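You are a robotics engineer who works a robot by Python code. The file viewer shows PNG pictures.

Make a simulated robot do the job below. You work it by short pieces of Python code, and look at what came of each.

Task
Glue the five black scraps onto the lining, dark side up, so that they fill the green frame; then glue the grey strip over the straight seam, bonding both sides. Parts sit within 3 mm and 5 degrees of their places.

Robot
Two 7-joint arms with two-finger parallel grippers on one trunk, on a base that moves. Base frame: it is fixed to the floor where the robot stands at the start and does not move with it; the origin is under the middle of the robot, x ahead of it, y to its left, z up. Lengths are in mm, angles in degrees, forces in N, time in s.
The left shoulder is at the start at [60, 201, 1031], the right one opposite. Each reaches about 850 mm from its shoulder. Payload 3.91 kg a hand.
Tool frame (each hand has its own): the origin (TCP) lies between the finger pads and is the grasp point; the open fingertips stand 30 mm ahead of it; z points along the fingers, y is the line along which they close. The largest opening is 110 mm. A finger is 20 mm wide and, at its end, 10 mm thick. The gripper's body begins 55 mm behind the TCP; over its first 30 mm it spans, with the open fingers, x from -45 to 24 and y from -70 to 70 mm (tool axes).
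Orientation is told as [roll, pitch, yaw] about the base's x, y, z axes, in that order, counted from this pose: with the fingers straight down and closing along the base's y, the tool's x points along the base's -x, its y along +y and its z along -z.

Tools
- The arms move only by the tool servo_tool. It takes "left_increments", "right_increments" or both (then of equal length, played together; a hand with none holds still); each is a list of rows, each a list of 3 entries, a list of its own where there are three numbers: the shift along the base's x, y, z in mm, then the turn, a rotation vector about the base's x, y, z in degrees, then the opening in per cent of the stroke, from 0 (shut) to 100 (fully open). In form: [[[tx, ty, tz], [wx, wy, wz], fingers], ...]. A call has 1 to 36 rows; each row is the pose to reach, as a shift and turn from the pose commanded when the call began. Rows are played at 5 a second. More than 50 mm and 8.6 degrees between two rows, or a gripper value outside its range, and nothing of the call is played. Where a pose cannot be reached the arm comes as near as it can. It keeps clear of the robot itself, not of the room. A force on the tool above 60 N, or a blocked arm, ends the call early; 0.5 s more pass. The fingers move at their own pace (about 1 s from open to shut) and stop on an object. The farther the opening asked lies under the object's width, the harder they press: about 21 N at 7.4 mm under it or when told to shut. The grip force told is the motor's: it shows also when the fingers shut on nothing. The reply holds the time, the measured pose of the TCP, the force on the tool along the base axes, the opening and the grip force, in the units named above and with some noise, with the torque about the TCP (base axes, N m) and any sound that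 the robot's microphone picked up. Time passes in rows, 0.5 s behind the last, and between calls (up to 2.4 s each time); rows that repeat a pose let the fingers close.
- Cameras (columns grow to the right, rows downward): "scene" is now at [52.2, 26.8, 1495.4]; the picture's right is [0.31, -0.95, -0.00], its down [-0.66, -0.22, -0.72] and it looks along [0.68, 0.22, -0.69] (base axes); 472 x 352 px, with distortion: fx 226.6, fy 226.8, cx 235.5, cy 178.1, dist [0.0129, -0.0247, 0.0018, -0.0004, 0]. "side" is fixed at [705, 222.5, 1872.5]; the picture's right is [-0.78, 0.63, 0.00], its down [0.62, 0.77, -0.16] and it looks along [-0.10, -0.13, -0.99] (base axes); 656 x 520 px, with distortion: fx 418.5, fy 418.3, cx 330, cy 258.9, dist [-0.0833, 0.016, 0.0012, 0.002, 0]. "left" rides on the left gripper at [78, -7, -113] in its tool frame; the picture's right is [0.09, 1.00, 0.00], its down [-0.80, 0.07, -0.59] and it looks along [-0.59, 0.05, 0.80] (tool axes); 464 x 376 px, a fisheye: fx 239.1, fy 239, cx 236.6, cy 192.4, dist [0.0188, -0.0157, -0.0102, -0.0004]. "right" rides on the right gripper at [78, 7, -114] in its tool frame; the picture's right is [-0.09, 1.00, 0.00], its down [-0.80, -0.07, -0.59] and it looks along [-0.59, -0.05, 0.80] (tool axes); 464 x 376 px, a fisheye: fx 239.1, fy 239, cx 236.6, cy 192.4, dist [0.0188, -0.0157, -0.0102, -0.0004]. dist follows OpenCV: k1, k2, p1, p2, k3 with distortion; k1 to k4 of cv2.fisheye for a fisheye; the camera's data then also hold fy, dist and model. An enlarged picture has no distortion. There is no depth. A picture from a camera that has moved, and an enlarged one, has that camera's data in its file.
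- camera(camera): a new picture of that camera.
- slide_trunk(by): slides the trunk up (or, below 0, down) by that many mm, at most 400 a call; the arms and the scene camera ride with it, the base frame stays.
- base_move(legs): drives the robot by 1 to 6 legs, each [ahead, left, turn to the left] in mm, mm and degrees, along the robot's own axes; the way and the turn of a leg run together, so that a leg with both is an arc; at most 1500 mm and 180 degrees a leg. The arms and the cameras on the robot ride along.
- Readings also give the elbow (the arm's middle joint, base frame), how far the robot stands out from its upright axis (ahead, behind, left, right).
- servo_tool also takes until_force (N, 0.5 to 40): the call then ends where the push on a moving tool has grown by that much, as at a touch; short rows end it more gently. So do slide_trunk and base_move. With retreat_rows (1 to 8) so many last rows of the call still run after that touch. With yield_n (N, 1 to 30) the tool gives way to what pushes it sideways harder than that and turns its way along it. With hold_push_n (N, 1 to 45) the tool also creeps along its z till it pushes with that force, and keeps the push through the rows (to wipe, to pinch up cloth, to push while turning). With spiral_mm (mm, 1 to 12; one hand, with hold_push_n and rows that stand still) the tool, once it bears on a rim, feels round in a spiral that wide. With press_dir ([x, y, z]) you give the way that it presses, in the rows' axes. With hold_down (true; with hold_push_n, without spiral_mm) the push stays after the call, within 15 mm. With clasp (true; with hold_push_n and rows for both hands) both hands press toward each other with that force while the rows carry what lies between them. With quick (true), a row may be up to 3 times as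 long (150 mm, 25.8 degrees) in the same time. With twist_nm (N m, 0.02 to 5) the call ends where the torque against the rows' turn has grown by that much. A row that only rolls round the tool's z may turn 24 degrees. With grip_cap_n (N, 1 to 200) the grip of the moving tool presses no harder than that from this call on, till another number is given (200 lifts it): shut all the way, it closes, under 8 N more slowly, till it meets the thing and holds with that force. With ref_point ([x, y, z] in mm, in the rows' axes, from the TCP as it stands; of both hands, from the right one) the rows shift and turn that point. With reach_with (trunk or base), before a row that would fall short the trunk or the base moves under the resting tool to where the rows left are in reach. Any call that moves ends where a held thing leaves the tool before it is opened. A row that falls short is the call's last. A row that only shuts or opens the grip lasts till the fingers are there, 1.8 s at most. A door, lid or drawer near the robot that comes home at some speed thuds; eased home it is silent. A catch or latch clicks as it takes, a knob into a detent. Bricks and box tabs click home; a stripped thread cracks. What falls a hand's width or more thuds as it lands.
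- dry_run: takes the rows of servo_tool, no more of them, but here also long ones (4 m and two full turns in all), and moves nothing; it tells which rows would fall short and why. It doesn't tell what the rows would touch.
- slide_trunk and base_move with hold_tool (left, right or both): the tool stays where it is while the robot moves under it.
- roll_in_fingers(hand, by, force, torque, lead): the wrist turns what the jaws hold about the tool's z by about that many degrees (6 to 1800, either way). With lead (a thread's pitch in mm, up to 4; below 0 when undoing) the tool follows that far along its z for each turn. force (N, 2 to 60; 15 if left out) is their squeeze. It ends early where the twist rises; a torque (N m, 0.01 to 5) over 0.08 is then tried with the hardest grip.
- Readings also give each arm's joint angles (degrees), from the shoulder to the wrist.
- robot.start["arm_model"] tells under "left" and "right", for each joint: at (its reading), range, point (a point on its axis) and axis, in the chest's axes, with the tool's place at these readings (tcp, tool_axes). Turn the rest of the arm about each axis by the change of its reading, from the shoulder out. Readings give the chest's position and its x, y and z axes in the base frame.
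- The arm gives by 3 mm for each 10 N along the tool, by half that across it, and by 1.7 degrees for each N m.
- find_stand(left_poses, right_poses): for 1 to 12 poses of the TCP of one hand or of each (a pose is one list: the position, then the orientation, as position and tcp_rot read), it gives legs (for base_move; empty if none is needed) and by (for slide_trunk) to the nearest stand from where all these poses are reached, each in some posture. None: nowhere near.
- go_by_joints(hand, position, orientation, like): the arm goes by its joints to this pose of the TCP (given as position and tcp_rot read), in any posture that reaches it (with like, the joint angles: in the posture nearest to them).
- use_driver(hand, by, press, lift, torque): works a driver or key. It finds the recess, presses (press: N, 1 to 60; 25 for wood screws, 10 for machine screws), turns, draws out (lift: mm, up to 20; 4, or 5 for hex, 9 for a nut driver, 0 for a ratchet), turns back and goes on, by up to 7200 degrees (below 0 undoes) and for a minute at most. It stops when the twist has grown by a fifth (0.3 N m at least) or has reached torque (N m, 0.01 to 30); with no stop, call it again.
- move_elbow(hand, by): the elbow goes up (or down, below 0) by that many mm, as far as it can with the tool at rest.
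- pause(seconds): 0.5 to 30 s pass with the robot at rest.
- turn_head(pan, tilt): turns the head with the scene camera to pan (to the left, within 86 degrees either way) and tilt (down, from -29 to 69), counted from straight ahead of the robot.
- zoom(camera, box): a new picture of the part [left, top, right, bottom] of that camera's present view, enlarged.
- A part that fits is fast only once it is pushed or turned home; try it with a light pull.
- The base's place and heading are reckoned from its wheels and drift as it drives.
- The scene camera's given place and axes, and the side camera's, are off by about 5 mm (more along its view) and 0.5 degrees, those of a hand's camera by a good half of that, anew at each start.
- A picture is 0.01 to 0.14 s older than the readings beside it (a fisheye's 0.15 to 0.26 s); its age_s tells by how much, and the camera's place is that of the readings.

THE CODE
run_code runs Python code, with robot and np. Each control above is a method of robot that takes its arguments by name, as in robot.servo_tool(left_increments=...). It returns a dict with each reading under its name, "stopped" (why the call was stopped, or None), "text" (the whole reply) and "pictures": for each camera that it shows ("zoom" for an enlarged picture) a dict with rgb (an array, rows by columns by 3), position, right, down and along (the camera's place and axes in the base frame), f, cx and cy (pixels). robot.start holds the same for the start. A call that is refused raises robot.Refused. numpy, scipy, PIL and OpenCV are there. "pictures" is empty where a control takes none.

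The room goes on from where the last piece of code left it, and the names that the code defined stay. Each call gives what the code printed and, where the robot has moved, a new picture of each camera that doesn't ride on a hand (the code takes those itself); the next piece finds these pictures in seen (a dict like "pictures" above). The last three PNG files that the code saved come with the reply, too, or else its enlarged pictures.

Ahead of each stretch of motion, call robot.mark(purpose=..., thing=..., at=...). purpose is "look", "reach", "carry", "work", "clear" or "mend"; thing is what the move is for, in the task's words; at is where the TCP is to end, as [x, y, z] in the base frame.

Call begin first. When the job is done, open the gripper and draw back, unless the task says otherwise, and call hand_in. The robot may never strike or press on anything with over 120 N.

Request:
begin()

```text
The code runs in /workdir/runs/start0.
clock: 0.0
left_position: [361.6, 261.4, 1170.7]
left_tcp_rot: [0.0, 0.1, 0.0]
left_contact_force: [0.4, 0.5, 0.0]
left_wrist_torque: [0.03, 0.03, 0.0]
left_grip_width: 109.8
left_finger_force: 0.1
left_joint angles: [-8.0, -0.8, 3.9, 89.5, -19.6, 95.2, 10.7]
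left_elbow: [55.2, 317.3, 1350.7]
right_position: [358.8, -114.9, 1169.3]
right_tcp_rot: [0.0, 0.1, 0.0]
right_contact_force: [0.6, -0.3, -1.1]
right_wrist_torque: [-0.02, 0.01, -0.01]
right_grip_width: 110.1
right_finger_force: 0.0
right_joint angles: [-22.4, 8.4, 12.9, 89.3, -18.2, 94.3, 35.9]
right_elbow: [106.4, -300.9, 1353.8]
trunk travel left (down, up): [-475.0, 115.0]
robot x, y, heading: [-1.0, -1.8, -0.0]
stands out: [411.0, 287.0, 386.0, 375.0]
chest position: [1.2, 1.4, 1031.1]
chest axes: [[1.0, 0.0, -0.0011], [0.0, 1.0, -0.0003], [0.0011, 0.0003, 1.0]]
head pan, tilt: [18.2, 43.9]
at 0 s; pictures: scene, side
```

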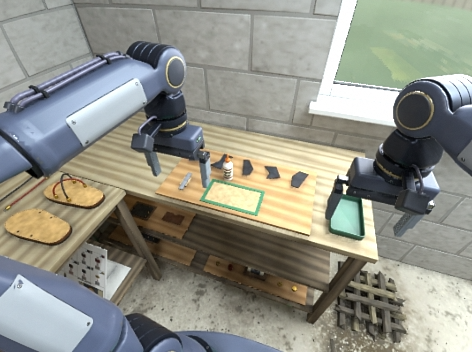

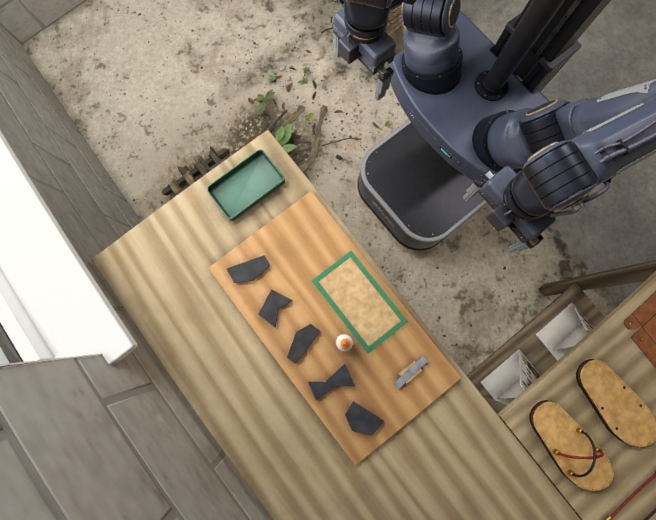

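```python
print(robot.start.keys())
print(robot.start['arm_model'])
from PIL import Image
def save(p,name,s=1):
    im=Image.fromarray(p['rgb'] if isinstance(p,dict) else p)
    if s!=1: im=im.resize((int(im.width*s),int(im.height*s)),Image.LANCZOS)
    im.save(name)
r=robot.zoom(camera='side',box=[200,230,470,480])
z=r['pictures']['zoom']; print({k:(v if k!='rgb' else v.shape) for k,v in z.items()})
z1=z
save(z,'a.png')
r=robot.zoom(camera='scene',box=[150,130,330,240])
z=r['pictures']['zoom']; print({k:(v if k!='rgb' else v.shape) for k,v in z.items()})
z2=z
save(z,'b.png')
print(r['text'])
```

```text
dict_keys(['stopped', 'text', 'clock', 'left_position', 'left_tcp_rot', 'left_contact_force', 'left_wrist_torque', 'left_grip_width', 'left_finger_force', 'left_joint angles', 'left_elbow', 'right_position', 'right_tcp_rot', 'right_contact_force', 'right_wrist_torque', 'right_grip_width', 'right_finger_force', 'right_joint angles', 'right_elbow', 'trunk travel left (down, up)', 'robot x, y, heading', 'stands out', 'chest position', 'chest axes', 'head pan, tilt', 'pictures', 'arm_model'])
{'left': {'at': [-7.99, -0.8, 3.87, 89.53, -19.64, 95.23, 10.73], 'range': [[-129.0, 129.0], [-84.0, 118.0], [-147.0, 147.0], [2.0, 152.0], [-164.0, 164.0], [-115.0, 115.0], [-172.0, 172.0]], 'point': [[59.0, 146.0, -150.9], [58.8, 201.1, 0.3], [57.3, 236.1, 95.5], [53.8, 317.5, 317.6], [151.5, 299.0, 326.8], [359.1, 259.7, 346.4], [359.1, 259.7, 276.4]], 'axis': [[-0.0011, 0.3426, 0.9395], [0.1394, 0.9303, -0.3392], [0.0149, -0.3444, -0.9387], [0.2059, 0.9197, -0.3342], [-0.9783, 0.1855, -0.0922], [0.1862, 0.9825, 0.0005], [-0.0012, -0.0003, 1.0]], 'slides': [False, False, False, False, False, False, False], 'tcp': [359.3, 259.7, 141.4], 'tool_axes': [[-1.0, 0.0001, -0.0012], [0.0001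, 1.0, 0.0003], [0.0012, 0.0003, -1.0]]}, 'right': {'at': [-22.39, 8.41, 12.93, 89.3, -18.16, 94.28, 35.9], 'range': [[-129.0, 129.0], [-84.0, 118.0], [-147.0, 147.0], [2.0, 152.0], [-164.0, 164.0], [-115.0, 115.0], [-172.0, 172.0]], 'point': [[59.0, -146.5, -150.9], [58.8, -201.7, 0.2], [72.4, -230.8, 96.4], [104.2, -298.7, 320.8], [184.9, -240.4, 328.4], [356.2, -116.3, 344.4], [356.3, -116.3, 274.4]], 'axis': [[0.0011, 0.3432, -0.9393], [-0.3813, 0.8685, 0.3169], [0.1342, -0.2871, 0.9485], [-0.5763, 0.756, 0.3104], [0.8078, 0.5847, 0.0756], [-0.5863, 0.8101, -0.0003], [0.001, 0.0003, -1.0]], 'slides': [False, False, False, False, False, False, False], 'tcp': [356.4, -116.3, 139.4], 'tool_axes': [[-1.0, 0.0001, -0.001], [0.0001, 1.0, 0.0003], [0.001, 0.0003, -1.0]]}}
{'position': array([ 705. ,  222.5, 1872.5]), 'right': array([-0.7787,  0.6273,  0.    ]), 'down': array([ 0.6188,  0.7682, -0.1643]), 'along': array([-0.103 , -0.1279, -0.9864]), 'f': 847.5, 'cx': 318.4, 'cy': 59.2, 'age_s': 0.076, 'rgb': (521, 656, 3)}
{'position': array([  52.2,   26.8, 1495.4]), 'right': array([ 3.117e-01, -9.502e-01, -1.000e-04]), 'down': array([-0.6597, -0.2164, -0.7197]), 'along': array([ 0.6838,  0.2244, -0.6943]), 'f': 594.5, 'cx': 223.9, 'cy': 157.4, 'age_s': 0.043, 'rgb': (351, 472, 3)}
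2.62 times; it has an f, cx and cy of its own
at 0 s; pictures: a.png, b.png
```

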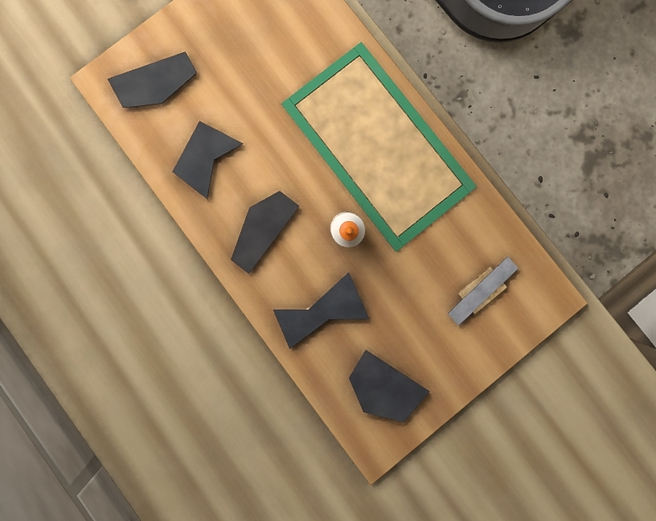

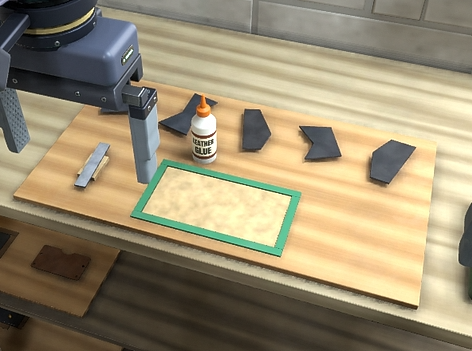

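```python
Z={}
def zm(cam,box,name=None,s=1):
    r=robot.zoom(camera=cam,box=box)
    z=r['pictures']['zoom']
    if name: save(z,name,s)
    return z
Z['s1']=zm('scene',[200,145,270,200],'a.png',2)
Z['s2']=zm('scene',[250,150,320,205],'b.png',2)
Z['s3']=zm('scene',[160,155,230,210],'c.png',2)
```

```text
at 0 s; pictures: a.png, b.png, c.png
```

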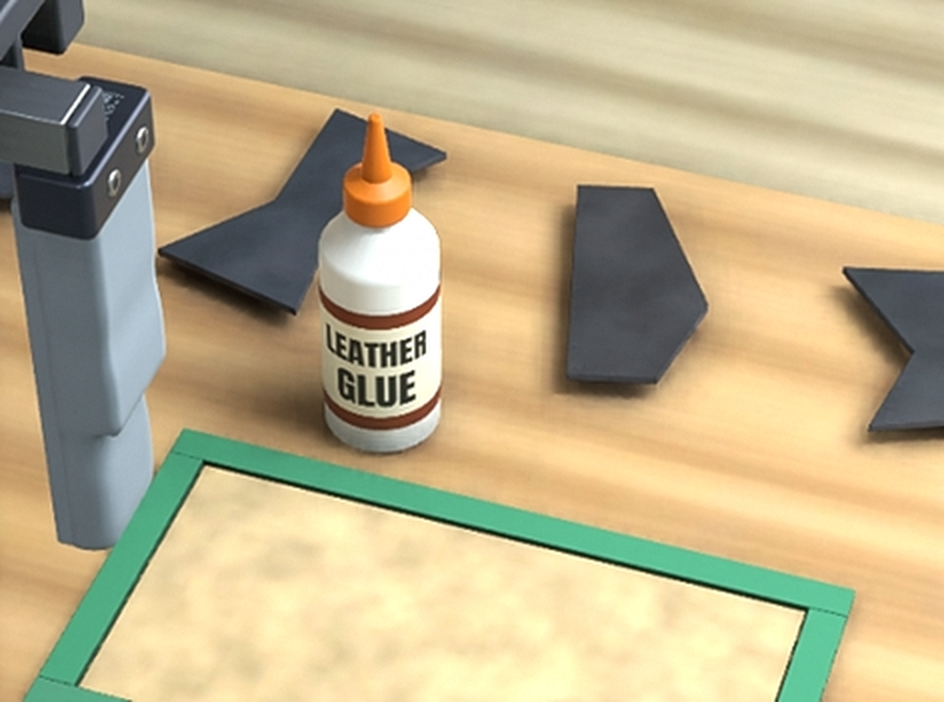

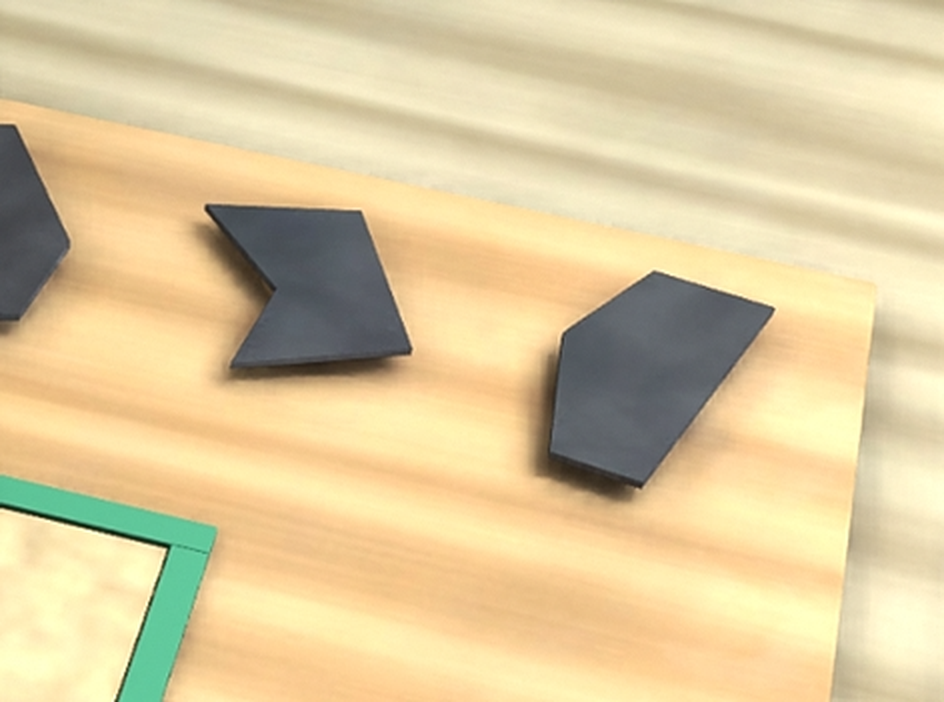

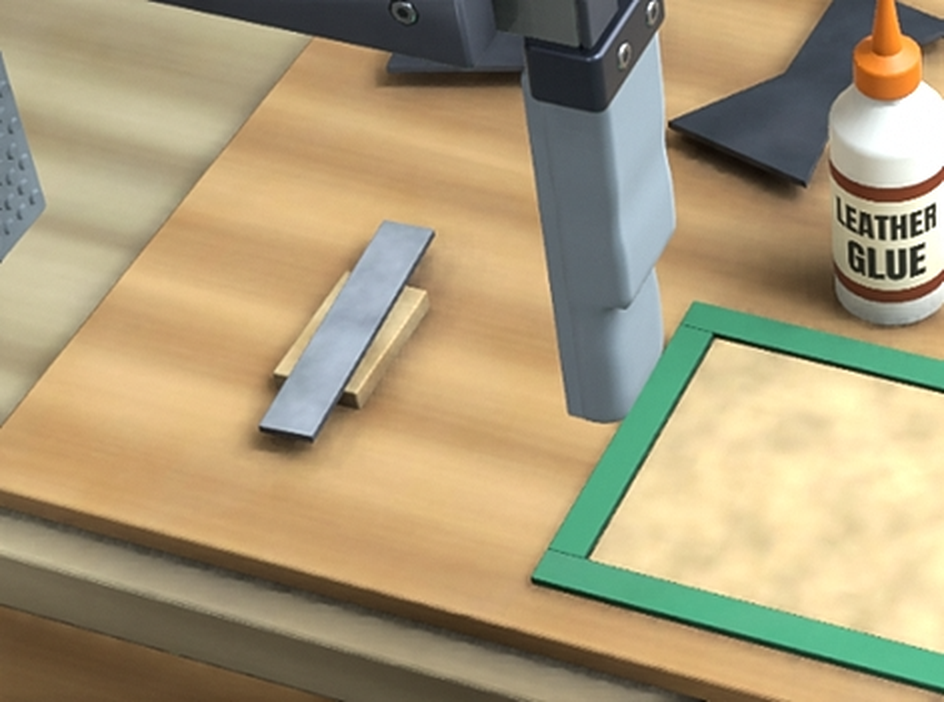

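```python
Z['t1']=zm('side',[215,245,330,336],'a.png',1.5)
Z['t2']=zm('side',[280,345,395,440],'b.png',1.5)
Z['t3']=zm('side',[300,245,440,395],'c.png',1.5)
```

```text
at 0 s; pictures: a.png, b.png, c.png
```

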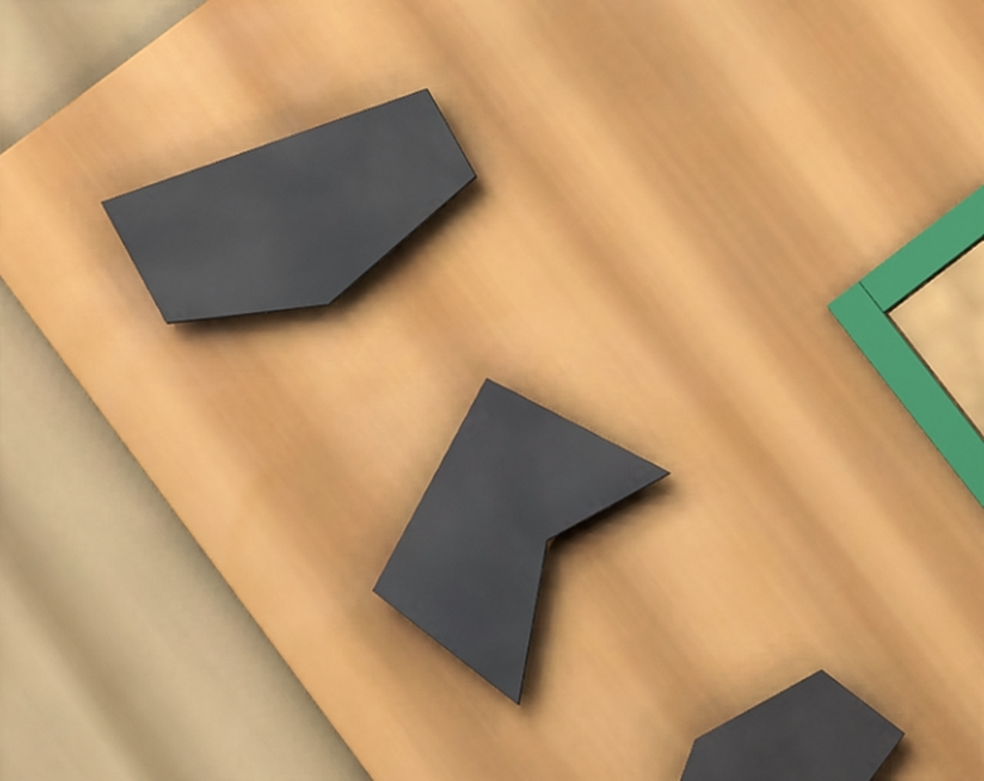

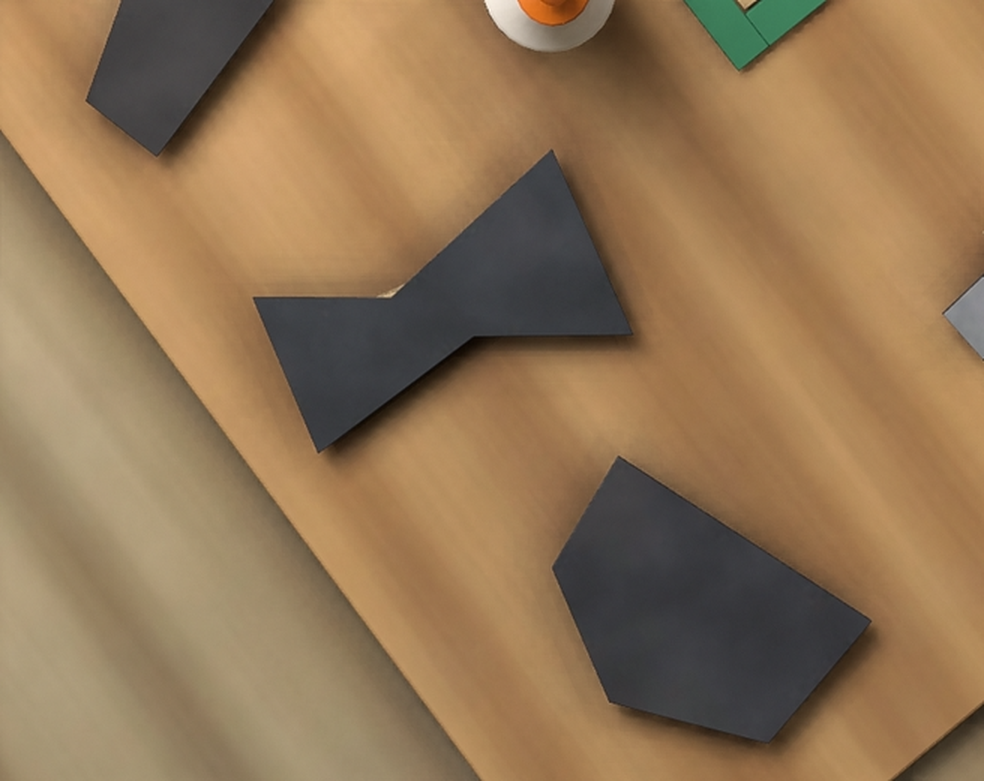

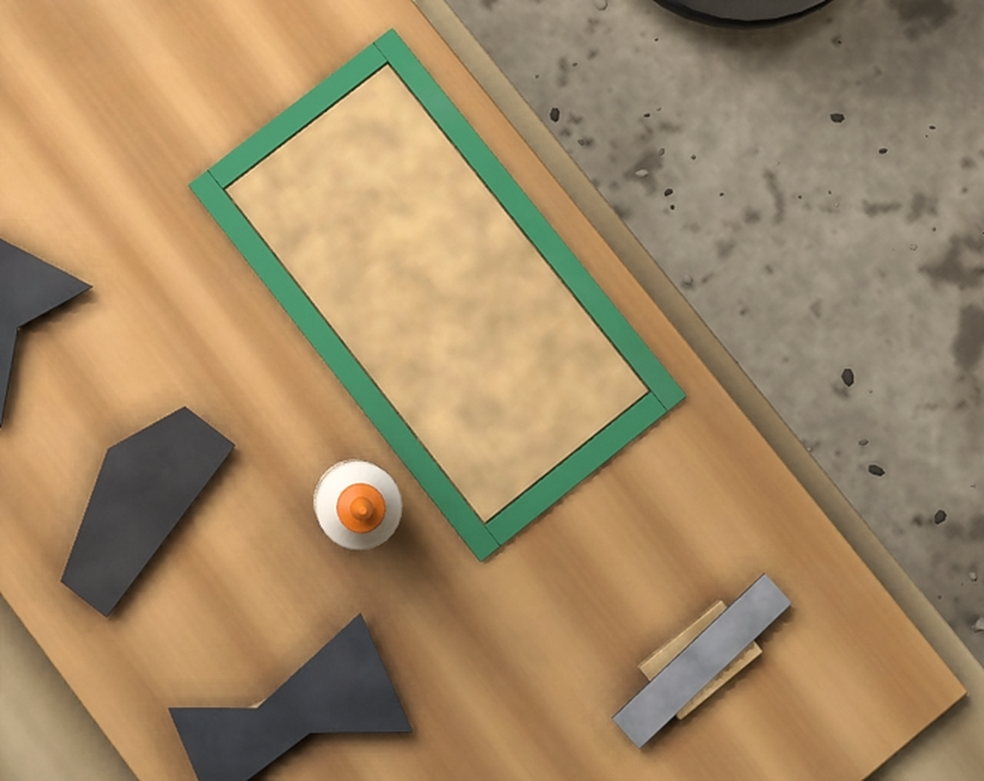

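```python
import cv2
def ray(p,u,v):
    f=p['f']; fy=p.get('fy',f)
    if p.get('dist') is not None:
        K=np.array([[f,0,p['cx']],[0,fy,p['cy']],[0,0,1.]])
        pts=np.array([[[u,v]]],float)
        if 'fish' in str(p.get('model','')):
            x,y=cv2.fisheye.undistortPoints(pts,K,np.array(p['dist'],float))[0,0]
        else:
            x,y=cv2.undistortPoints(pts,K,np.array(p['dist'],float))[0,0]
    else:
        x=(u-p['cx'])/f; y=(v-p['cy'])/fy
    d=x*np.array(p['right'])+y*np.array(p['down'])+np.array(p['along'])
    return np.array(p['position'],float),d/np.linalg.norm(d)
def onz(p,u,v,z):
    o,d=ray(p,u,v); return o+d*(z-o[2])/d[2]
def proj(p,P):
    P=np.atleast_2d(np.array(P,float))-np.array(p['position'])
    R=np.array([p['right'],p['down'],p['along']],float)
    c=P@np.linalg.inv(R)
    f=p['f']; fy=p.get('fy',f)
    if p.get('dist') is not None:
        K=np.array([[f,0,p['cx']],[0,fy,p['cy']],[0,0,1.]])
        if 'fish' in str(p.get('model','')):
            return cv2.fisheye.projectPoints(c.reshape(-1,1,3),np.zeros(3),np.zeros(3),K,np.array(p['dist'],float))[0][:,0]
        return cv2.projectPoints(c,np.zeros(3),np.zeros(3),K,np.array(p['dist'],float))[0][:,0]
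    return np.stack([p['cx']+f*c[:,0]/c[:,2],p['cy']+fy*c[:,1]/c[:,2]],1)
def tri(obs):
    A=np.zeros((3,3));b=np.zeros(3);rs=[]
    for p,u,v in obs:
        o,d=ray(p,u,v);M=np.eye(3)-np.outer(d,d);A+=M;b+=M@o;rs.append((o,M))
    X=np.linalg.solve(A,b)
    return X,[round(float(np.linalg.norm(M@(X-o))),1) for o,M in rs]
np.set_printoptions(precision=1,suppress=True,linewidth=160)
def T(n,a,ua,sa,b,ub,sb):
    X,e=tri([(Z[a],(ua[0]+.5)/sa-.5,(ua[1]+.5)/sa-.5),(Z[b],(ub[0]+.5)/sb-.5,(ub[1]+.5)/sb-.5)]);print(n,X,e);return X
T('frame out far-left','s1',(184,429),2,'t3',(483,561),1.5)
T('frame out far-right','s1',(854,591),2,'t3',(189,185),1.5)
T('frame out near-left','s3',(532,579),2,'t3',(686,397),1.5)
T('in far-left','s1',(203,461),2,'t3',(485,523),1.5)
T('nozzle','s1',(375,116),2,'t3',(365,511),1.5)
T('A','s2',(774,308),2,'t1',(102,202),1.5)
T('A','s2',(642,482),2,'t1',(428,89),1.5)
T('A','s2',(551,452),2,'t1',(476,177),1.5)
T('B','s2',(205,205),2,'t1',(519,704),1.5)
T('B','s2',(411,349),2,'t1',(487,378),1.5)
T('B','s2',(231,364),2,'t1',(670,473),1.5)
T('C','s1',(568,374),2,'t3',(235,445),1.5)
T('C','s1',(578,185),2,'t3',(108,617),1.5)
T('D','s1',(160,250),2,'t2',(633,334),1.5)
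T('D','s1',(295,309),2,'t2',(552,150),1.5)
T('strip','s3',(260,427),2,'t3',(792,604),1.5)
T('strip','s3',(313,435),2,'t3',(765,573),1.5)
T('strip','s3',(435,229),2,'t3',(612,718),1.5)
T('block','s3',(429,291),2,'t3',(639,667),1.5)
T('block','s3',(357,394),2,'t3',(720,600),1.5)
T('board corner','s2',(877,285),2,'t1',(-35,185),1.5)
print({k:(v if k!='rgb' else v.shape) for k,v in robot.start['pictures']['side'].items()})
```

```text
frame out far-left [669.5 329.5 835.5] [1.4, 1.4]
frame out far-right [666.7 104.2 836.4] [1.9, 1.9]
frame out near-left [545.3 331.3 833.9] [1.0, 1.0]
in far-left [657.3 317.2 835.9] [2.0, 2.0]
nozzle [698.9 270.5 957.4] [1.3, 1.3]
A [813.5 -51.  844.8] [3.1, 3.1]
A [718.9 -18.5 845.3] [2.3, 2.3]
A [723.9  10.5 844.4] [1.9, 1.9]
B [807.  139.9 843.3] [2.6, 2.6]
B [757.2  60.  844.1] [2.5, 2.5]
B [732.8 114.6 843.2] [2.2, 2.2]
C [726.5 214.9 843. ] [1.9, 1.9]
C [821.6 239.8 843.2] [2.2, 2.2]
D [744.  368.2 841.6] [1.8, 1.8]
D [729.  312.1 842.5] [2.1, 2.1]
strip [570.  434.1 841.3] [1.1, 1.1]
strip [570.7 415.4 843.1] [1.3, 1.3]
strip [668.4 421.1 842.5] [1.8, 1.8]
block [643.7 411.9 839.2] [1.6, 1.6]
block [594.4 412.7 838.8] [1.8, 1.8]
board corner [842.8 -82.8 838.7] [2.3, 2.3]
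{'position': array([ 705. ,  222.5, 1872.5]), 'right': array([-0.8,  0.6,  0. ]), 'down': array([ 0.6,  0.8, -0.2]), 'along': array([-0.1, -0.1, -1. ]), 'f': 418.5, 'cx': 330.0, 'cy': 258.9, 'fy': 418.3, 'dist': array([-0.1,  0. ,  0. ,  0. ,  0. ]), 'model': 'radial', 'age_s': 0.076, 'rgb': (520, 656, 3)}
at 0 s; pictures: none, as the robot has not moved
```

```python
from scipy import ndimage as ndi
side0=robot.start['pictures']['side']
def zoom_at(cam,P,half,pic=None):
    pic=pic or robot.camera(camera=cam)['pictures'][cam]
    u,v=proj(pic,P)[0]; H,W=pic['rgb'].shape[:2]
    hw=half; hh=half*H/W
    box=[int(round(u-hw)),int(round(v-hh)),int(round(u+hw)),int(round(v+hh))]
    box=[max(box[0],0),max(box[1],0),min(box[2],W),min(box[3],H)]
    return zm(cam,box)
def refine_poly(p,pts,chan=None,w=5,trim=0.12):
    # pts: rough pixel corners; subpixel edge fit using strongest gradient
    im=p['rgb'].astype(float)
    g=chan(im) if chan else im[...,0]-im[...,2]
    pts=np.array(pts,float);n=len(pts);L=[]
    for i in range(n):
        a,b=pts[i],pts[(i+1)%n];t=(b-a);l=np.linalg.norm(t);t/=l;nr=np.array([-t[1],t[0]])
        E=[]
        for s in np.linspace(trim*l,(1-trim)*l,max(8,int(l/2))):
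            o=np.arange(-w,w+.01,.25);q=a+s*t+o[:,None]*nr
            pr=ndi.map_coordinates(g,[q[:,1],q[:,0]],order=1)
            d=np.abs(ndi.gaussian_filter1d(pr,3,order=1));k=np.argmax(d)
            E.append(q[k])
        E=np.array(E);m=np.ones(len(E),bool)
        for it in range(4):
            c=E[m].mean(0);v=np.linalg.svd(E[m]-c)[2][1];r=(E-c)@v;m=np.abs(r)<max(.4,2*np.std(r[m]))
        L.append((v,v@c))
    out=[]
    for i in range(n):
        (v1,c1),(v2,c2)=L[i-1],L[i]
        out.append(np.linalg.solve([v1,v2],[c1,c2]))
    return np.array(out)
rough={'A':('t1',[(102,202),(428,89),(476,177),(330,303),(167,323)]),
'B':('t1',[(487,378),(670,473),(547,541),(519,704),(373,591)]),
'C':('t3',[(185,407),(235,445),(108,617),(61,581),(107,449)]),
'D':('t2',[(253,297),(392,298),(552,150),(633,334),(474,337),(318,452)]),
'E':('t2',[(619,456),(871,621),(768,742),(610,702),(552,568)]),
'S':('t3',[(765,573),(792,604),(640,748),(612,718)]),
'F':('t3',[(388,63),(650,392),(485,523),(224,189)]),
'Fo':('t3',[(392,28),(686,397),(483,561),(189,185)])}
zt={'A':843.5,'B':843.5,'C':843.5,'D':843.5,'E':843.5,'S':843,'F':835.5,'Fo':835.5}
POL={}
for k,(pn,pts) in rough.items():
    W=np.array([onz(Z[pn],(u+.5)/1.5-.5,(v+.5)/1.5-.5,zt[k]) for u,v in pts])
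    z=zoom_at('side',W.mean(0),55 if k[0]!='F' else 72,side0); Z['k'+k]=z
    q=proj(z,W)
    ch=(lambda im: im[...,1]-im[...,0]) if k[0]=='F' else (lambda im:(im[...,0]-im[...,2])/(im.sum(2)+20))
    q=refine_poly(z,q,ch,w=4)
    W2=np.array([onz(z,u,v,zt[k]) for u,v in q])[:,:2]
    POL[k]=W2
    n=len(W2)
    ed=np.roll(W2,-1,0)-W2
    ang=np.degrees(np.arctan2(ed[:,1],ed[:,0]))
    print(k,W2.tolist().__class__ and np.round(W2,1).tolist());print('  shift',np.linalg.norm(W2-W[:,:2],axis=1),'len',np.linalg.norm(ed,axis=1),'dir',ang,'interior',180-((np.roll(ang,1)-ang+180)%360-180), 'area',cv2.contourArea(W2.astype(np.float32)))
import matplotlib
```

```text
A [[814.3, -54.2], [719.8, -21.5], [724.3, 8.3], [780.7, 11.5], [820.7, -13.8]]
  shift [0.3 0.6 0.2 0.7 0.1] len [100.   30.1  56.5  47.3  40.9] dir [160.9  81.4   3.2 -32.3 -99. ] interior [ 79.9 100.5 101.8 144.4 113.3] area 4271.581495886116
B [[758.2, 57.6], [733.6, 112.6], [773.1, 105.7], [808.0, 137.4], [820.9, 85.5]]
  shift [0.5 0.4 0.1 0.4 0.1] len [60.2 40.  47.2 53.4 68.7] dir [ 114.1   -9.9   42.2  -76.  -156. ] interior [ 90.1  56.  232.1  61.8 100. ] area 3410.9727601045743
C [[734.5, 184.6], [727.2, 213.4], [822.8, 237.4], [829.2, 211.3], [774.5, 177.2]]
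  shift [0.1 0.3 0.7 0.3 0.7] len [29.7 98.6 26.9 64.4 40.7] dir [ 104.2   14.1  -76.3 -148.   169.6] interior [114.6  89.9  89.6 108.3 137.6] area 3669.4527719020844
D [[825.8, 287.4], [794.0, 313.0], [729.5, 309.8], [744.7, 366.4], [781.6, 337.3], [838.2, 334.3]]
  shift [0.3 0.4 0.2 0.3 0.2 0.5] len [40.8 64.5 58.6 47.  56.7 48.5] dir [ 141.2 -177.1   75.   -38.3   -3.  -104.9] interior [ 66.1 221.6  72.1  66.7 215.3  78.1] area 3640.9361713938415
E [[770.2, 390.3], [741.7, 472.7], [787.2, 479.7], [815.6, 442.2], [804.8, 402.3]]
  shift [0.5 0.3 0.7 0.3 0.3] len [87.2 46.  47.1 41.3 36.6] dir [ 109.1    8.8  -52.9 -105.1 -160.9] interior [ 90.   79.6 118.3 127.8 124.2] area 4185.075205179863
S [[571.4, 414.1], [570.4, 432.5], [668.5, 437.7], [669.4, 419.4]]
  shift [0.2 0.4 0.8 0.4] len [18.4 98.2 18.3 98.2] dir [  93.     3.   -87.  -176.9] interior [89.9 90.  90.  90.1] area 1803.0624245665967
F [[553.8, 115.6], [557.1, 317.5], [659.2, 315.8], [655.8, 114.0]]
  shift [0.9 0.6 1.2 0.7] len [202.  102.1 201.8 102. ] dir [ 89.1  -1.  -91.  179.1] interior [89.9 90.  90.  90.1] area 20602.33560357243
Fo [[541.5, 103.7], [545.3, 329.9], [671.3, 327.9], [667.6, 101.6]]
  shift [0.4 0.7 1.4 0.7] len [226.2 126.  226.3 126.1] dir [ 89.   -0.9 -90.9 179. ] interior [90.  90.1 90.  90. ] area 28521.238196584163
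Traceback (most recent call last):
  File "code5", line 54, in <module>
    import matplotlib
ModuleNotFoundError: No module named 'matplotlib'
at 0 s; pictures: 015_zoom.png, 016_zoom.png, 017_zoom.png
```

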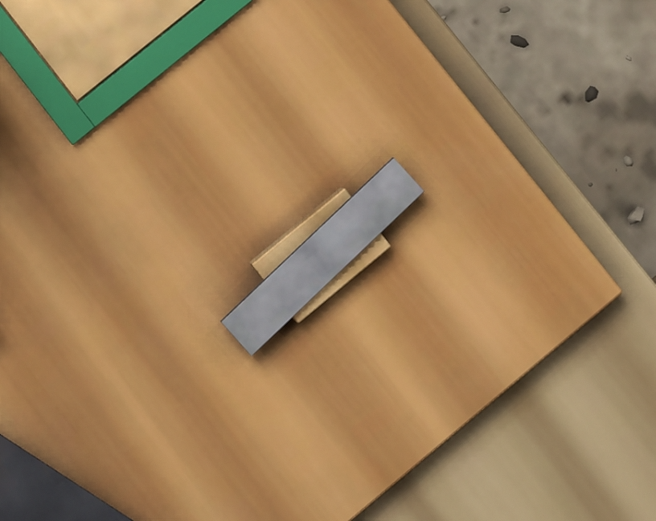

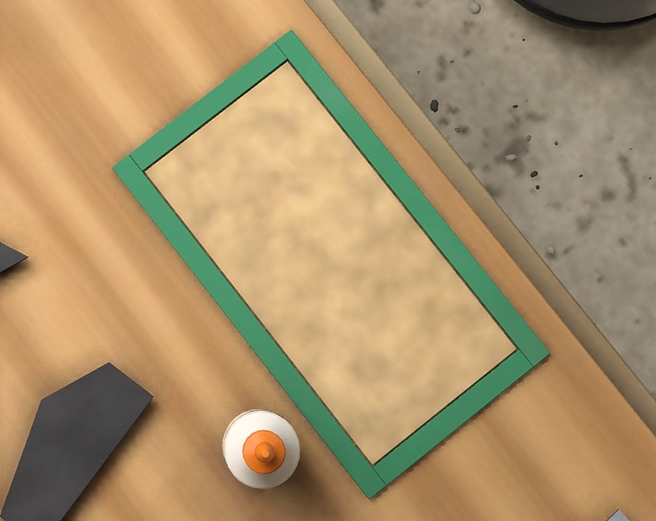

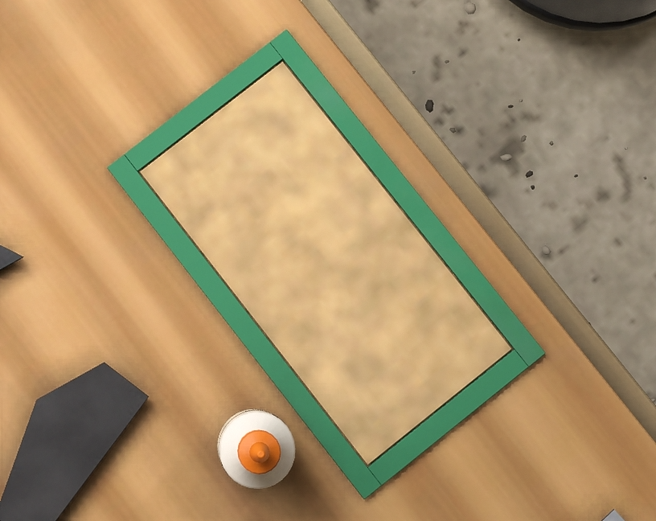

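```python
def R2(a):
    a=np.radians(a);return np.array([[np.cos(a),-np.sin(a)],[np.sin(a),np.cos(a)]])
def cen(P):
    x,y=P.T;x2,y2=np.roll(x,-1),np.roll(y,-1);c=x*y2-x2*y
    return np.array([((x+x2)*c).sum(),((y+y2)*c).sum()])/(3*c.sum())
from scipy.optimize import least_squares
# frame coords: u along +x (short, +-51), v along +y (long, +-101)
def edge(P,i):
    a,b=P[i],P[(i+1)%len(P)];t=(b-a)/np.linalg.norm(b-a);n=np.array([-t[1],t[0]])
    if n@((a+b)/2-cen(P))<0 and False: n=-n
    return a,b,n   # polygons are clockwise -> left normal is outward
for k in 'ABCDE':
    P=POL[k];x,y=P.T;print(k,cen(P),np.sign((x*np.roll(y,-1)-np.roll(x,-1)*y).sum()))
names='ABCDE'
LOC={k:POL[k]-cen(POL[k]) for k in 'ABCDES'}
def place(k,q): return LOC[k]@R2(q[2]).T+q[:2]
seams=[('C',3,'D',1),('C',4,'D',0),('D',3,'A',3),('D',4,'A',2),('A',0,'B',3),('A',0,'E',1),('B',1,'E',3),('B',2,'E',2)]
def solve_layout(init,seams):
    def res(x):
        Q={k:place(k,x[3*i:3*i+3]) for i,k in enumerate(names)};g,m=x[15:17];r=[]
        for a,i,b,j in seams:
            p0,p1,n=edge(Q[a],i);q0,q1,_=edge(Q[b],j)
            r+=[(q0-p0)@n-g,(q1-p0)@n-g]
        for k,i in [('C',0),('C',1),('C',2),('D',2),('D',5),('A',1),('A',4),('B',0),('B',4),('E',0),('E',4)]:
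            p0,p1,n=edge(Q[k],i);ax=np.argmax(np.abs(n));s=np.sign(n[ax]);h=[51,101][ax]
            r+=[h-m-s*p0[ax],h-m-s*p1[ax]]
        return np.array(r)
    s=least_squares(res,init);return s
init=np.array([0,0,19, 0,0,0, 0,0,0, 0,0,0, 0,0,0,1.6,1.8],float)
best=None
import itertools
for rC in (-14,166):
  for rD in (15,195):
    for rA in (9,189):
      for rB in (66,246):
        for rE in (-19,161):
          sg=1 if rC==-14 else -1
          x0=np.array([0,0,rA, 0,-60*sg,rB, 0,80*sg,rC, 0,40*sg,rD, 0,-60*sg,rE,1.6,1.8],float)
          for sm in (seams,[('C',3,'D',1),('C',4,'D',0),('D',3,'A',2),('D',4,'A',3)]+seams[4:]):
            s=solve_layout(x0,sm)
            if s.cost<5: print(round(s.cost,2),s.x, sm is seams)
r=robot.camera(camera='side');sd=r['pictures']['side']
for uv,zz in [((266,130),820),((500,412),820),((308,190),833),((461,378),833),((358,185),300),((405,244),300),((425,247),300),((405,244),200)]:
    print(uv,zz,onz(sd,*uv,zz))
z=zm('scene',[205,148,250,185],'a.png',1.5)
z=zm('scene',[305,160,440,260],'b.png',2)
z=zm('side',[320,80,560,300],'c.png',1.5)
```

```text
A [772.7 -16.8] -1.0
B [780.9  94.3] -1.0
C [778.  206.5] -1.0
D [782.  325.6] -1.0
E [780.2 438.3] -1.0
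0.31 [  2.4   1.3   8.7  25.1 -63.4  65.7  -1.6  80.3 -14.1   2.8  42.6 194.9 -24.2 -57.4 -19.1   1.    1.7] True
0.31 [ -2.4  -1.3 188.7 -25.1  63.4 245.7   1.6 -80.3 165.9  -2.8 -42.6  14.9  24.2  57.4 160.9   1.    1.7] True
(266, 130) 820 [ 507.7 -300.4  820. ]
(500, 412) 820 [509.5 643.7 820. ]
(308, 190) 833 [527.1 -89.6 833. ]
(461, 378) 833 [532.8 516.3 833. ]
(358, 185) 300 [ 269.9 -142.2  300. ]
(405, 244) 300 [280.2 154.  300. ]
(425, 247) 300 [227.6 211.2 300. ]
(405, 244) 200 [253.1 149.6 200. ]
at 0 s; pictures: a.png, b.png, c.png
```

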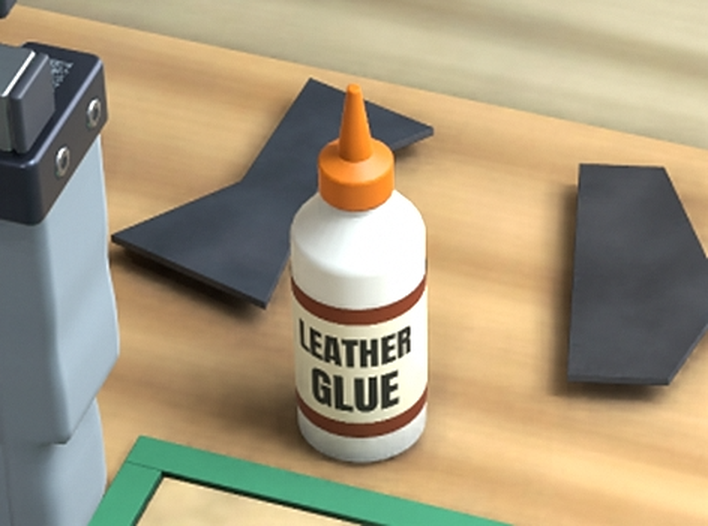

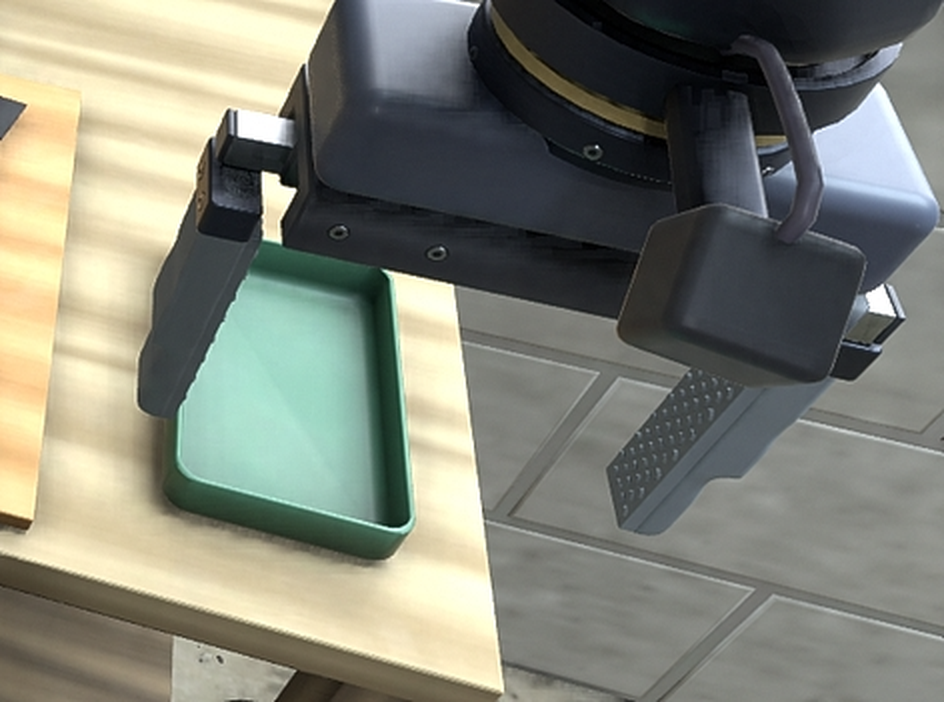

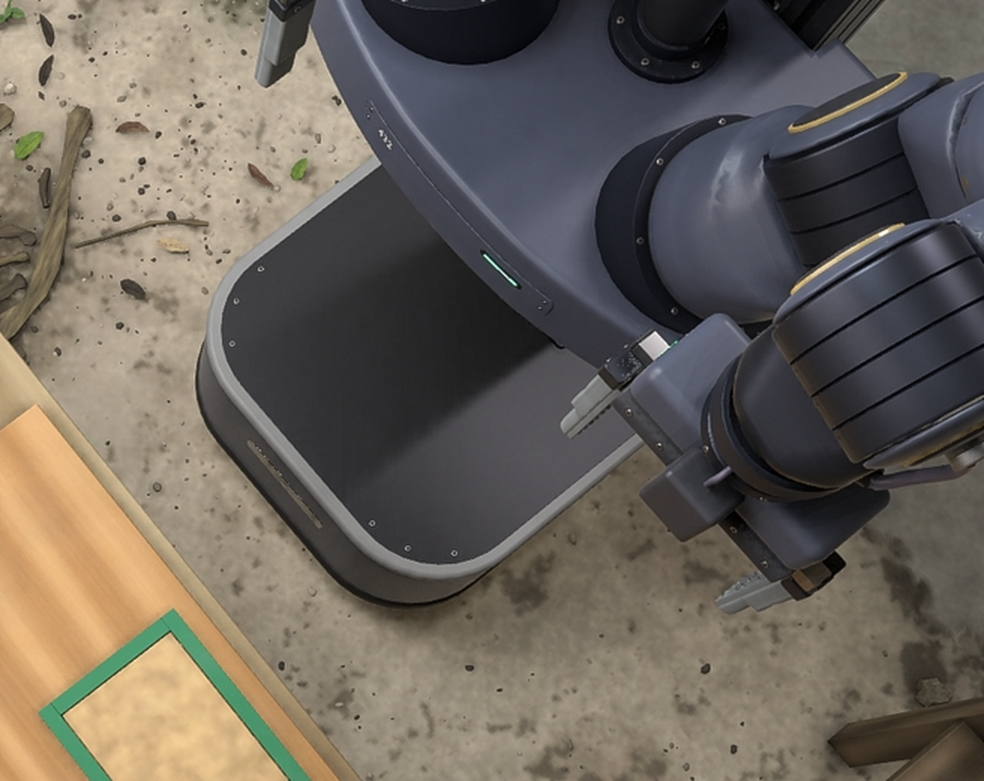

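```python
from scipy.spatial.transform import Rotation as Rot, Slerp
s=solve_layout(np.array([2.4,1.3,8.7,25.1,-63.4,65.7,-1.6,80.3,-14.1,2.8,42.6,-165.1,-24.2,-57.4,-19.1,1,1.7]),seams)
LAY={k:s.x[3*i:3*i+3] for i,k in enumerate(names)}
im=np.full((620,1100,3),255,np.uint8)
tp=lambda P:np.round(np.stack([550-P[:,1]*5,310-P[:,0]*5],1)).astype(np.int32)
cv2.polylines(im,[tp(np.array([[-51,-101],[51,-101],[51,101],[-51,101]]))],True,(0,160,0),1)
for k in names:
    Q=place(k,LAY[k]);cv2.fillPoly(im,[tp(Q)],(80,80,80));c=tp(LAY[k][None,:2])[0]
    cv2.putText(im,k,tuple(map(int,c)),0,1,(255,255,0),2);print(k,np.round(Q,1).tolist())
save(im,'a.png')
AM=robot.start['arm_model']
R0=np.diag([-1.,1,-1])
def Rrpy(r): return Rot.from_euler('xyz',r,degrees=True).as_matrix()@R0
def rpy(R): return Rot.from_matrix(R@R0.T).as_euler('xyz',degrees=True)
def fk(h,q,chest):
    m=AM[h];R=np.eye(3);t=np.zeros(3);pts=[]
    for i in range(7):
        p=np.array(m['point'][i]);a=np.array(m['axis'][i]);a=a/np.linalg.norm(a)
        pts.append(R@p+t+chest)
        Ri=Rot.from_rotvec(a*np.radians(q[i]-m['at'][i])).as_matrix()
        t=R@(p-Ri@p)+t;R=R@Ri
    return R@np.array(m['tcp'])+t+chest,R@np.array(m['tool_axes']).T,np.array(pts)
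def ik(h,P,R,q0,chest,w=0.02):
    lo,hi=np.array(AM[h]['range']).T
    def f(q):
        p,r,_=fk(h,q,chest)
        return np.r_[p-P,200*Rot.from_matrix(r@R.T).as_rotvec(),w*(q-q0)]
    s=least_squares(f,np.clip(q0,lo+3.1,hi-3.1),bounds=(lo+3,hi-3));return s.x,np.linalg.norm(s.fun[:6])
def Rside(az,pitch,roll):
    # tool z at azimuth az, pitched down; roll 0 = camera (tool x) up
    a,p=np.radians([az,pitch]);z=np.array([np.cos(a)*np.cos(p),np.sin(a)*np.cos(p),-np.sin(p)])
    x=np.array([np.cos(a)*np.sin(p),np.sin(a)*np.sin(p),np.cos(p)])
    return np.stack([x,np.cross(z,x),z],1)@Rot.from_euler('z',roll,degrees=True).as_matrix()
for by in (40,80):
  chest=np.array([185,by,1031.]);print('base y',by)
  for k,yaws in [('A',(81,-99)),('B',(-66,114)),('C',(104,-76)),('D',(75,-105)),('E',(14,-166)),('S',(3,93,-87))]:
    for yw in yaws:
        q,e=ik('left',np.r_[cen(POL[k]),872],Rrpy([0,0,yw]),np.array([-8,30,4,70,-20,80,10-yw*1.]),chest);print(k,yw,q,round(e,1))
  for yw in (0,90,-90):
        q,e=ik('left',np.r_[606,216,865],Rrpy([0,0,yw]),np.array([-8,30,4,70,-20,80,10-yw*1.]),chest);print('F',yw,q,round(e,1))
```

```text
A [[49.2, -29.4], [-49.2, -11.4], [-49.3, 18.7], [6.0, 30.4], [49.3, 11.5]]
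B [[49.2, -99.2], [-11.0, -99.0], [11.5, -65.9], [-3.0, -21.0], [49.5, -30.5]]
C [[-49.2, 69.5], [-49.3, 99.3], [49.3, 99.3], [49.2, 72.5], [-12.1, 52.7]]
D [[-49.4, 68.3], [-12.0, 51.7], [49.4, 71.4], [49.3, 12.8], [6.2, 31.4], [-49.4, 19.8]]
E [[-49.3, -99.5], [-49.4, -12.3], [-4.1, -20.6], [10.4, -65.3], [-12.8, -99.5]]
base y 40
A 81 [-36.6  73.2 -27.2  49.6   8.7  68.9 103.2] 0.0
A -99 [ -8.7  78.1  47.4  49.6 115.2 -83.1 130.3] 0.0
B -66 [ -5.4  63.2  21.8  61.5 -41.6  69.9 -30. ] 0.0
B 114 [  14.    74.    63.6   80.7  -90.    82.1 -169. ] 73.4
C 104 [  14.9   52.1   34.7   99.2  -90.    51.4 -169. ] 113.2
C -76 [  8.3  56.5  25.4  68.6 -44.8  68.2 -47.8] 0.0
D 75 [ -9.8  55.1 -32.9  65.6   7.7  60.8  61.7] 0.0
D -105 [-30.5  78.1 -88.1  92.8  90.   65.9 169. ] 104.3
E 14 [ 15.5  52.1  -4.5  56.3 -17.   66.3   2.1] 0.0
E -166 [  2.6  55.8 -34.   56.2   9.8  65.6 169. ] 0.0
S 3 [ 18.5  28.6  -5.8  99.3 -21.9  46.3  -5.9] 0.0
S 93 [ -17.5   42.3  -59.    99.3 -155.2  -47.  -132.7] 0.0
S -87 [ 46.1  31.9  31.6  99.3 -44.5  54.8 -79.2] 0.0
F 0 [ -9.   33.2  -4.  111.8 -27.9  40.6  27.9] 0.0
F 90 [ -47.3   48.3  -56.3  111.8 -151.1  -40.8 -110.7] 0.0
F -90 [ 21.1  38.2  34.6 111.8 -53.6  53.5 -41.9] 0.0
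base y 80
A 81 [-36.7  77.4 -22.7  41.1   5.1  73.  108.5] 0.0
A -99 [-13.4  83.8  53.5  41.1 109.5 -87.1 130.6] 0.0
B -66 [-10.   66.4  21.2  57.3 -40.7  71.3 -27.8] 0.0
B 114 [   9.4   76.9   64.4   76.4  -90.    83.4 -169. ] 68.4
C 104 [  16.3   59.1   46.1   95.1  -90.    62.8 -169. ] 106.6
C -76 [  4.   58.6  25.2  67.3 -44.8  68.7 -44. ] 0.0
D 75 [-14.4  56.1 -33.7  67.1   8.7  60.1  65.3] 0.0
D -105 [-34.8  73.5 -80.5  96.8  90.   57.  169. ] 111.1
E 14 [ 11.3  51.2  -5.1  60.8 -17.2  64.2   6.6] 0.0
E -166 [ -5.3  57.  -41.6  60.8  16.6  64.1 169. ] 0.0
S 3 [ 13.3  28.4  -5.9 102.9 -23.3  44.9   0.8] 0.0
S 93 [ -23.9   42.8  -59.7  103.  -154.6  -45.4 -128.6] 0.0
S -87 [ 41.7  31.7  31.7 102.9 -45.9  53.9 -72.1] 0.0
F 0 [-14.5  35.9  -3.6 110.7 -27.3  40.9  33.4] 0.0
F 90 [  20.8   48.1   47.7  125.6  -90.    59.2 -169. ] 77.5
F -90 [ 15.3  41.2  35.  110.7 -54.5  54.7 -35.4] 0.0
at 0 s; pictures: a.png
```

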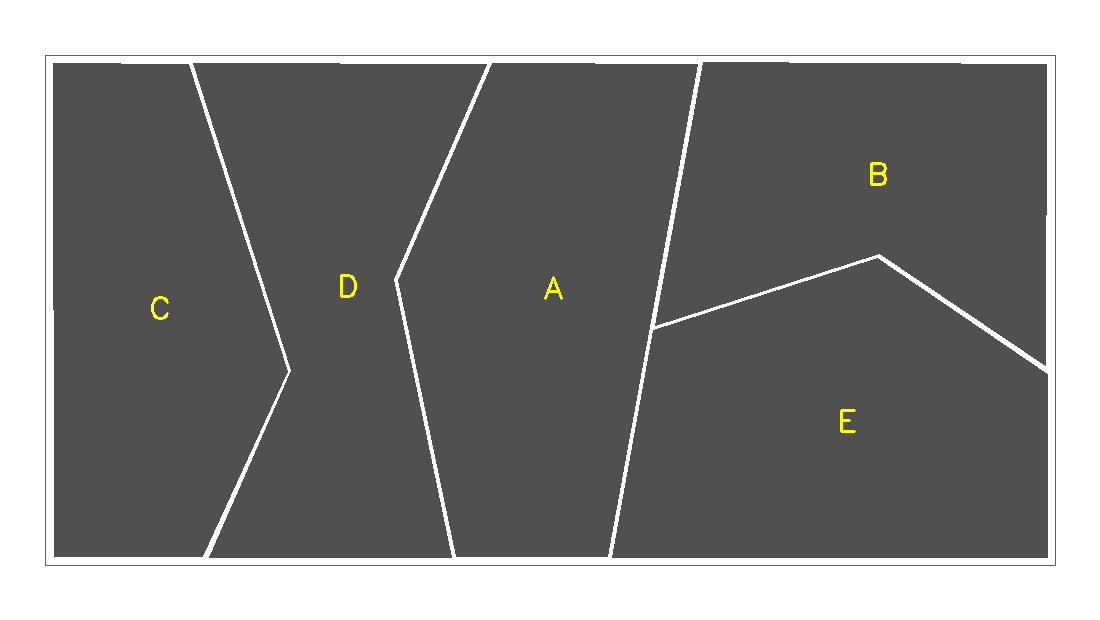

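```python
zb=zoom_at('side',[698,268,900],50,side0)
Z['bs']=zb; save(zb,'a.png',1.5)
Z['bh']=zm('scene',[190,140,270,200],'b.png',2)
chest=np.array([185,60,1031.])
rng=np.random.default_rng(0)
for az in (20,40,60,80):
    sols=[]
    for t in range(8):
        q0=np.array([-20,40,10,100,0,0,0.])+rng.normal(size=7)*[20,10,30,10,70,50,100]
        q,e=ik('right',np.array([698,268,871.]),Rside(az,15,0),q0,chest)
        if e<1: 
            el=fk('right',q,chest)[2][3]
            print(az,q,el)
    print()
```

```text
20 [-28.4  78.7  23.1  93.1  26.9 -69.7 133.8] [ 535.2  -16.1 1147.6]
20 [-96.4 115.  -73.   93.1   1.6 -18.1 -90.3] [ 209.8  193.3 1001.4]
20 [ -78.4   87.2  -41.3   93.1   42.2  -35.1 -169. ] [ 311.3  163.4 1160.1]
20 [-21.   82.6  32.9  93.1  21.8 -73.4 125.2] [ 556.7  -43.7 1113.3]
20 [-43.7  75.2   3.7  93.1  35.  -61.1 149.5] [ 479.7   40.8 1190.3]
20 [-62.8  77.9 -20.4  93.1  41.5 -48.4 169. ] [ 394.6  110.2 1198.7]
20 [-20.   83.3  34.3  93.1  21.1 -73.9 123.9] [ 559.2  -47.4 1107.8]

40 [-41.4  71.5  -5.4  97.9   3.8 -51.7 167.8] [ 483.9   20.6 1205.1]
40 [ -58.1   76.   -26.2   97.9    3.6  -50.5 -169. ] [ 416.8   92.  1203.6]
40 [-13.8  77.1  29.   97.9   2.9 -53.5 130.4] [ 563.7  -93.7 1129.1]
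40 [  6.2  96.1  57.2  97.9   0.8 -54.5  93.3] [ 578.  -163.6  985.2]

60 [-36.1  70.4 -10.7  94.7 146.5  49.2   8.3] [ 501.    -4.6 1202.4]
60 [  19.   104.8   70.    94.7 -161.    27.2 -126.7] [ 552.9 -211.9  913.8]
60 [  19.   104.7   70.    94.7 -161.    27.1 -126.6] [ 553.1 -211.9  914.2]
60 [ 10.1  88.7  52.4  94.7  -6.  -24.8  99.5] [ 576.5 -200.1 1018.2]
60 [ -38.4   70.8  -13.7   94.7  -33.2  -50.5 -169. ] [ 494.     6.4 1203.6]
60 [ -46.4   73.5  -24.4   94.7  -31.4  -55.2 -159.7] [ 467.1   45.8 1202.2]
60 [ -71.6   98.2  -63.3   94.7  -15.9  -71.2 -120.5] [ 349.4  173.  1094.8]
60 [ -38.4   70.8  -13.7   94.7  -33.2  -50.5 -169. ] [ 494.     6.4 1203.6]

80 [ 8.1 83.7 45.8 84.  54.9 11.4 38.6] [ 576.4 -198.9 1049.8]
80 [ -16.7   71.5    6.9   84.   -80.1  -40.3 -155.9] [ 550.7  -91.8 1163.7]
80 [12.1 88.4 53.4 84.  14.7  7.5 72.4] [ 574.2 -211.4 1016. ]
80 [ 14.6  92.1  58.8  84.  -26.7   8.  109.1] [ 570.7 -217.4  990.4]
80 [ -27.8   71.8   -9.3   84.   -71.   -51.4 -151.9] [ 527.5  -37.2 1182.2]
80 [ 16.9  96.4  64.3  84.  -55.2  11.5 132.5] [ 565.3 -220.6  962.7]
80 [ 9.3 85.  48.  84.  46.6 10.  45.1] [ 576.1 -203.  1040.3]
80 [  11.8   88.    52.8   84.  -161.    -7.6 -111.4] [ 574.5 -210.5 1018.9]
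at 0 s; pictures: a.png, b.png
```

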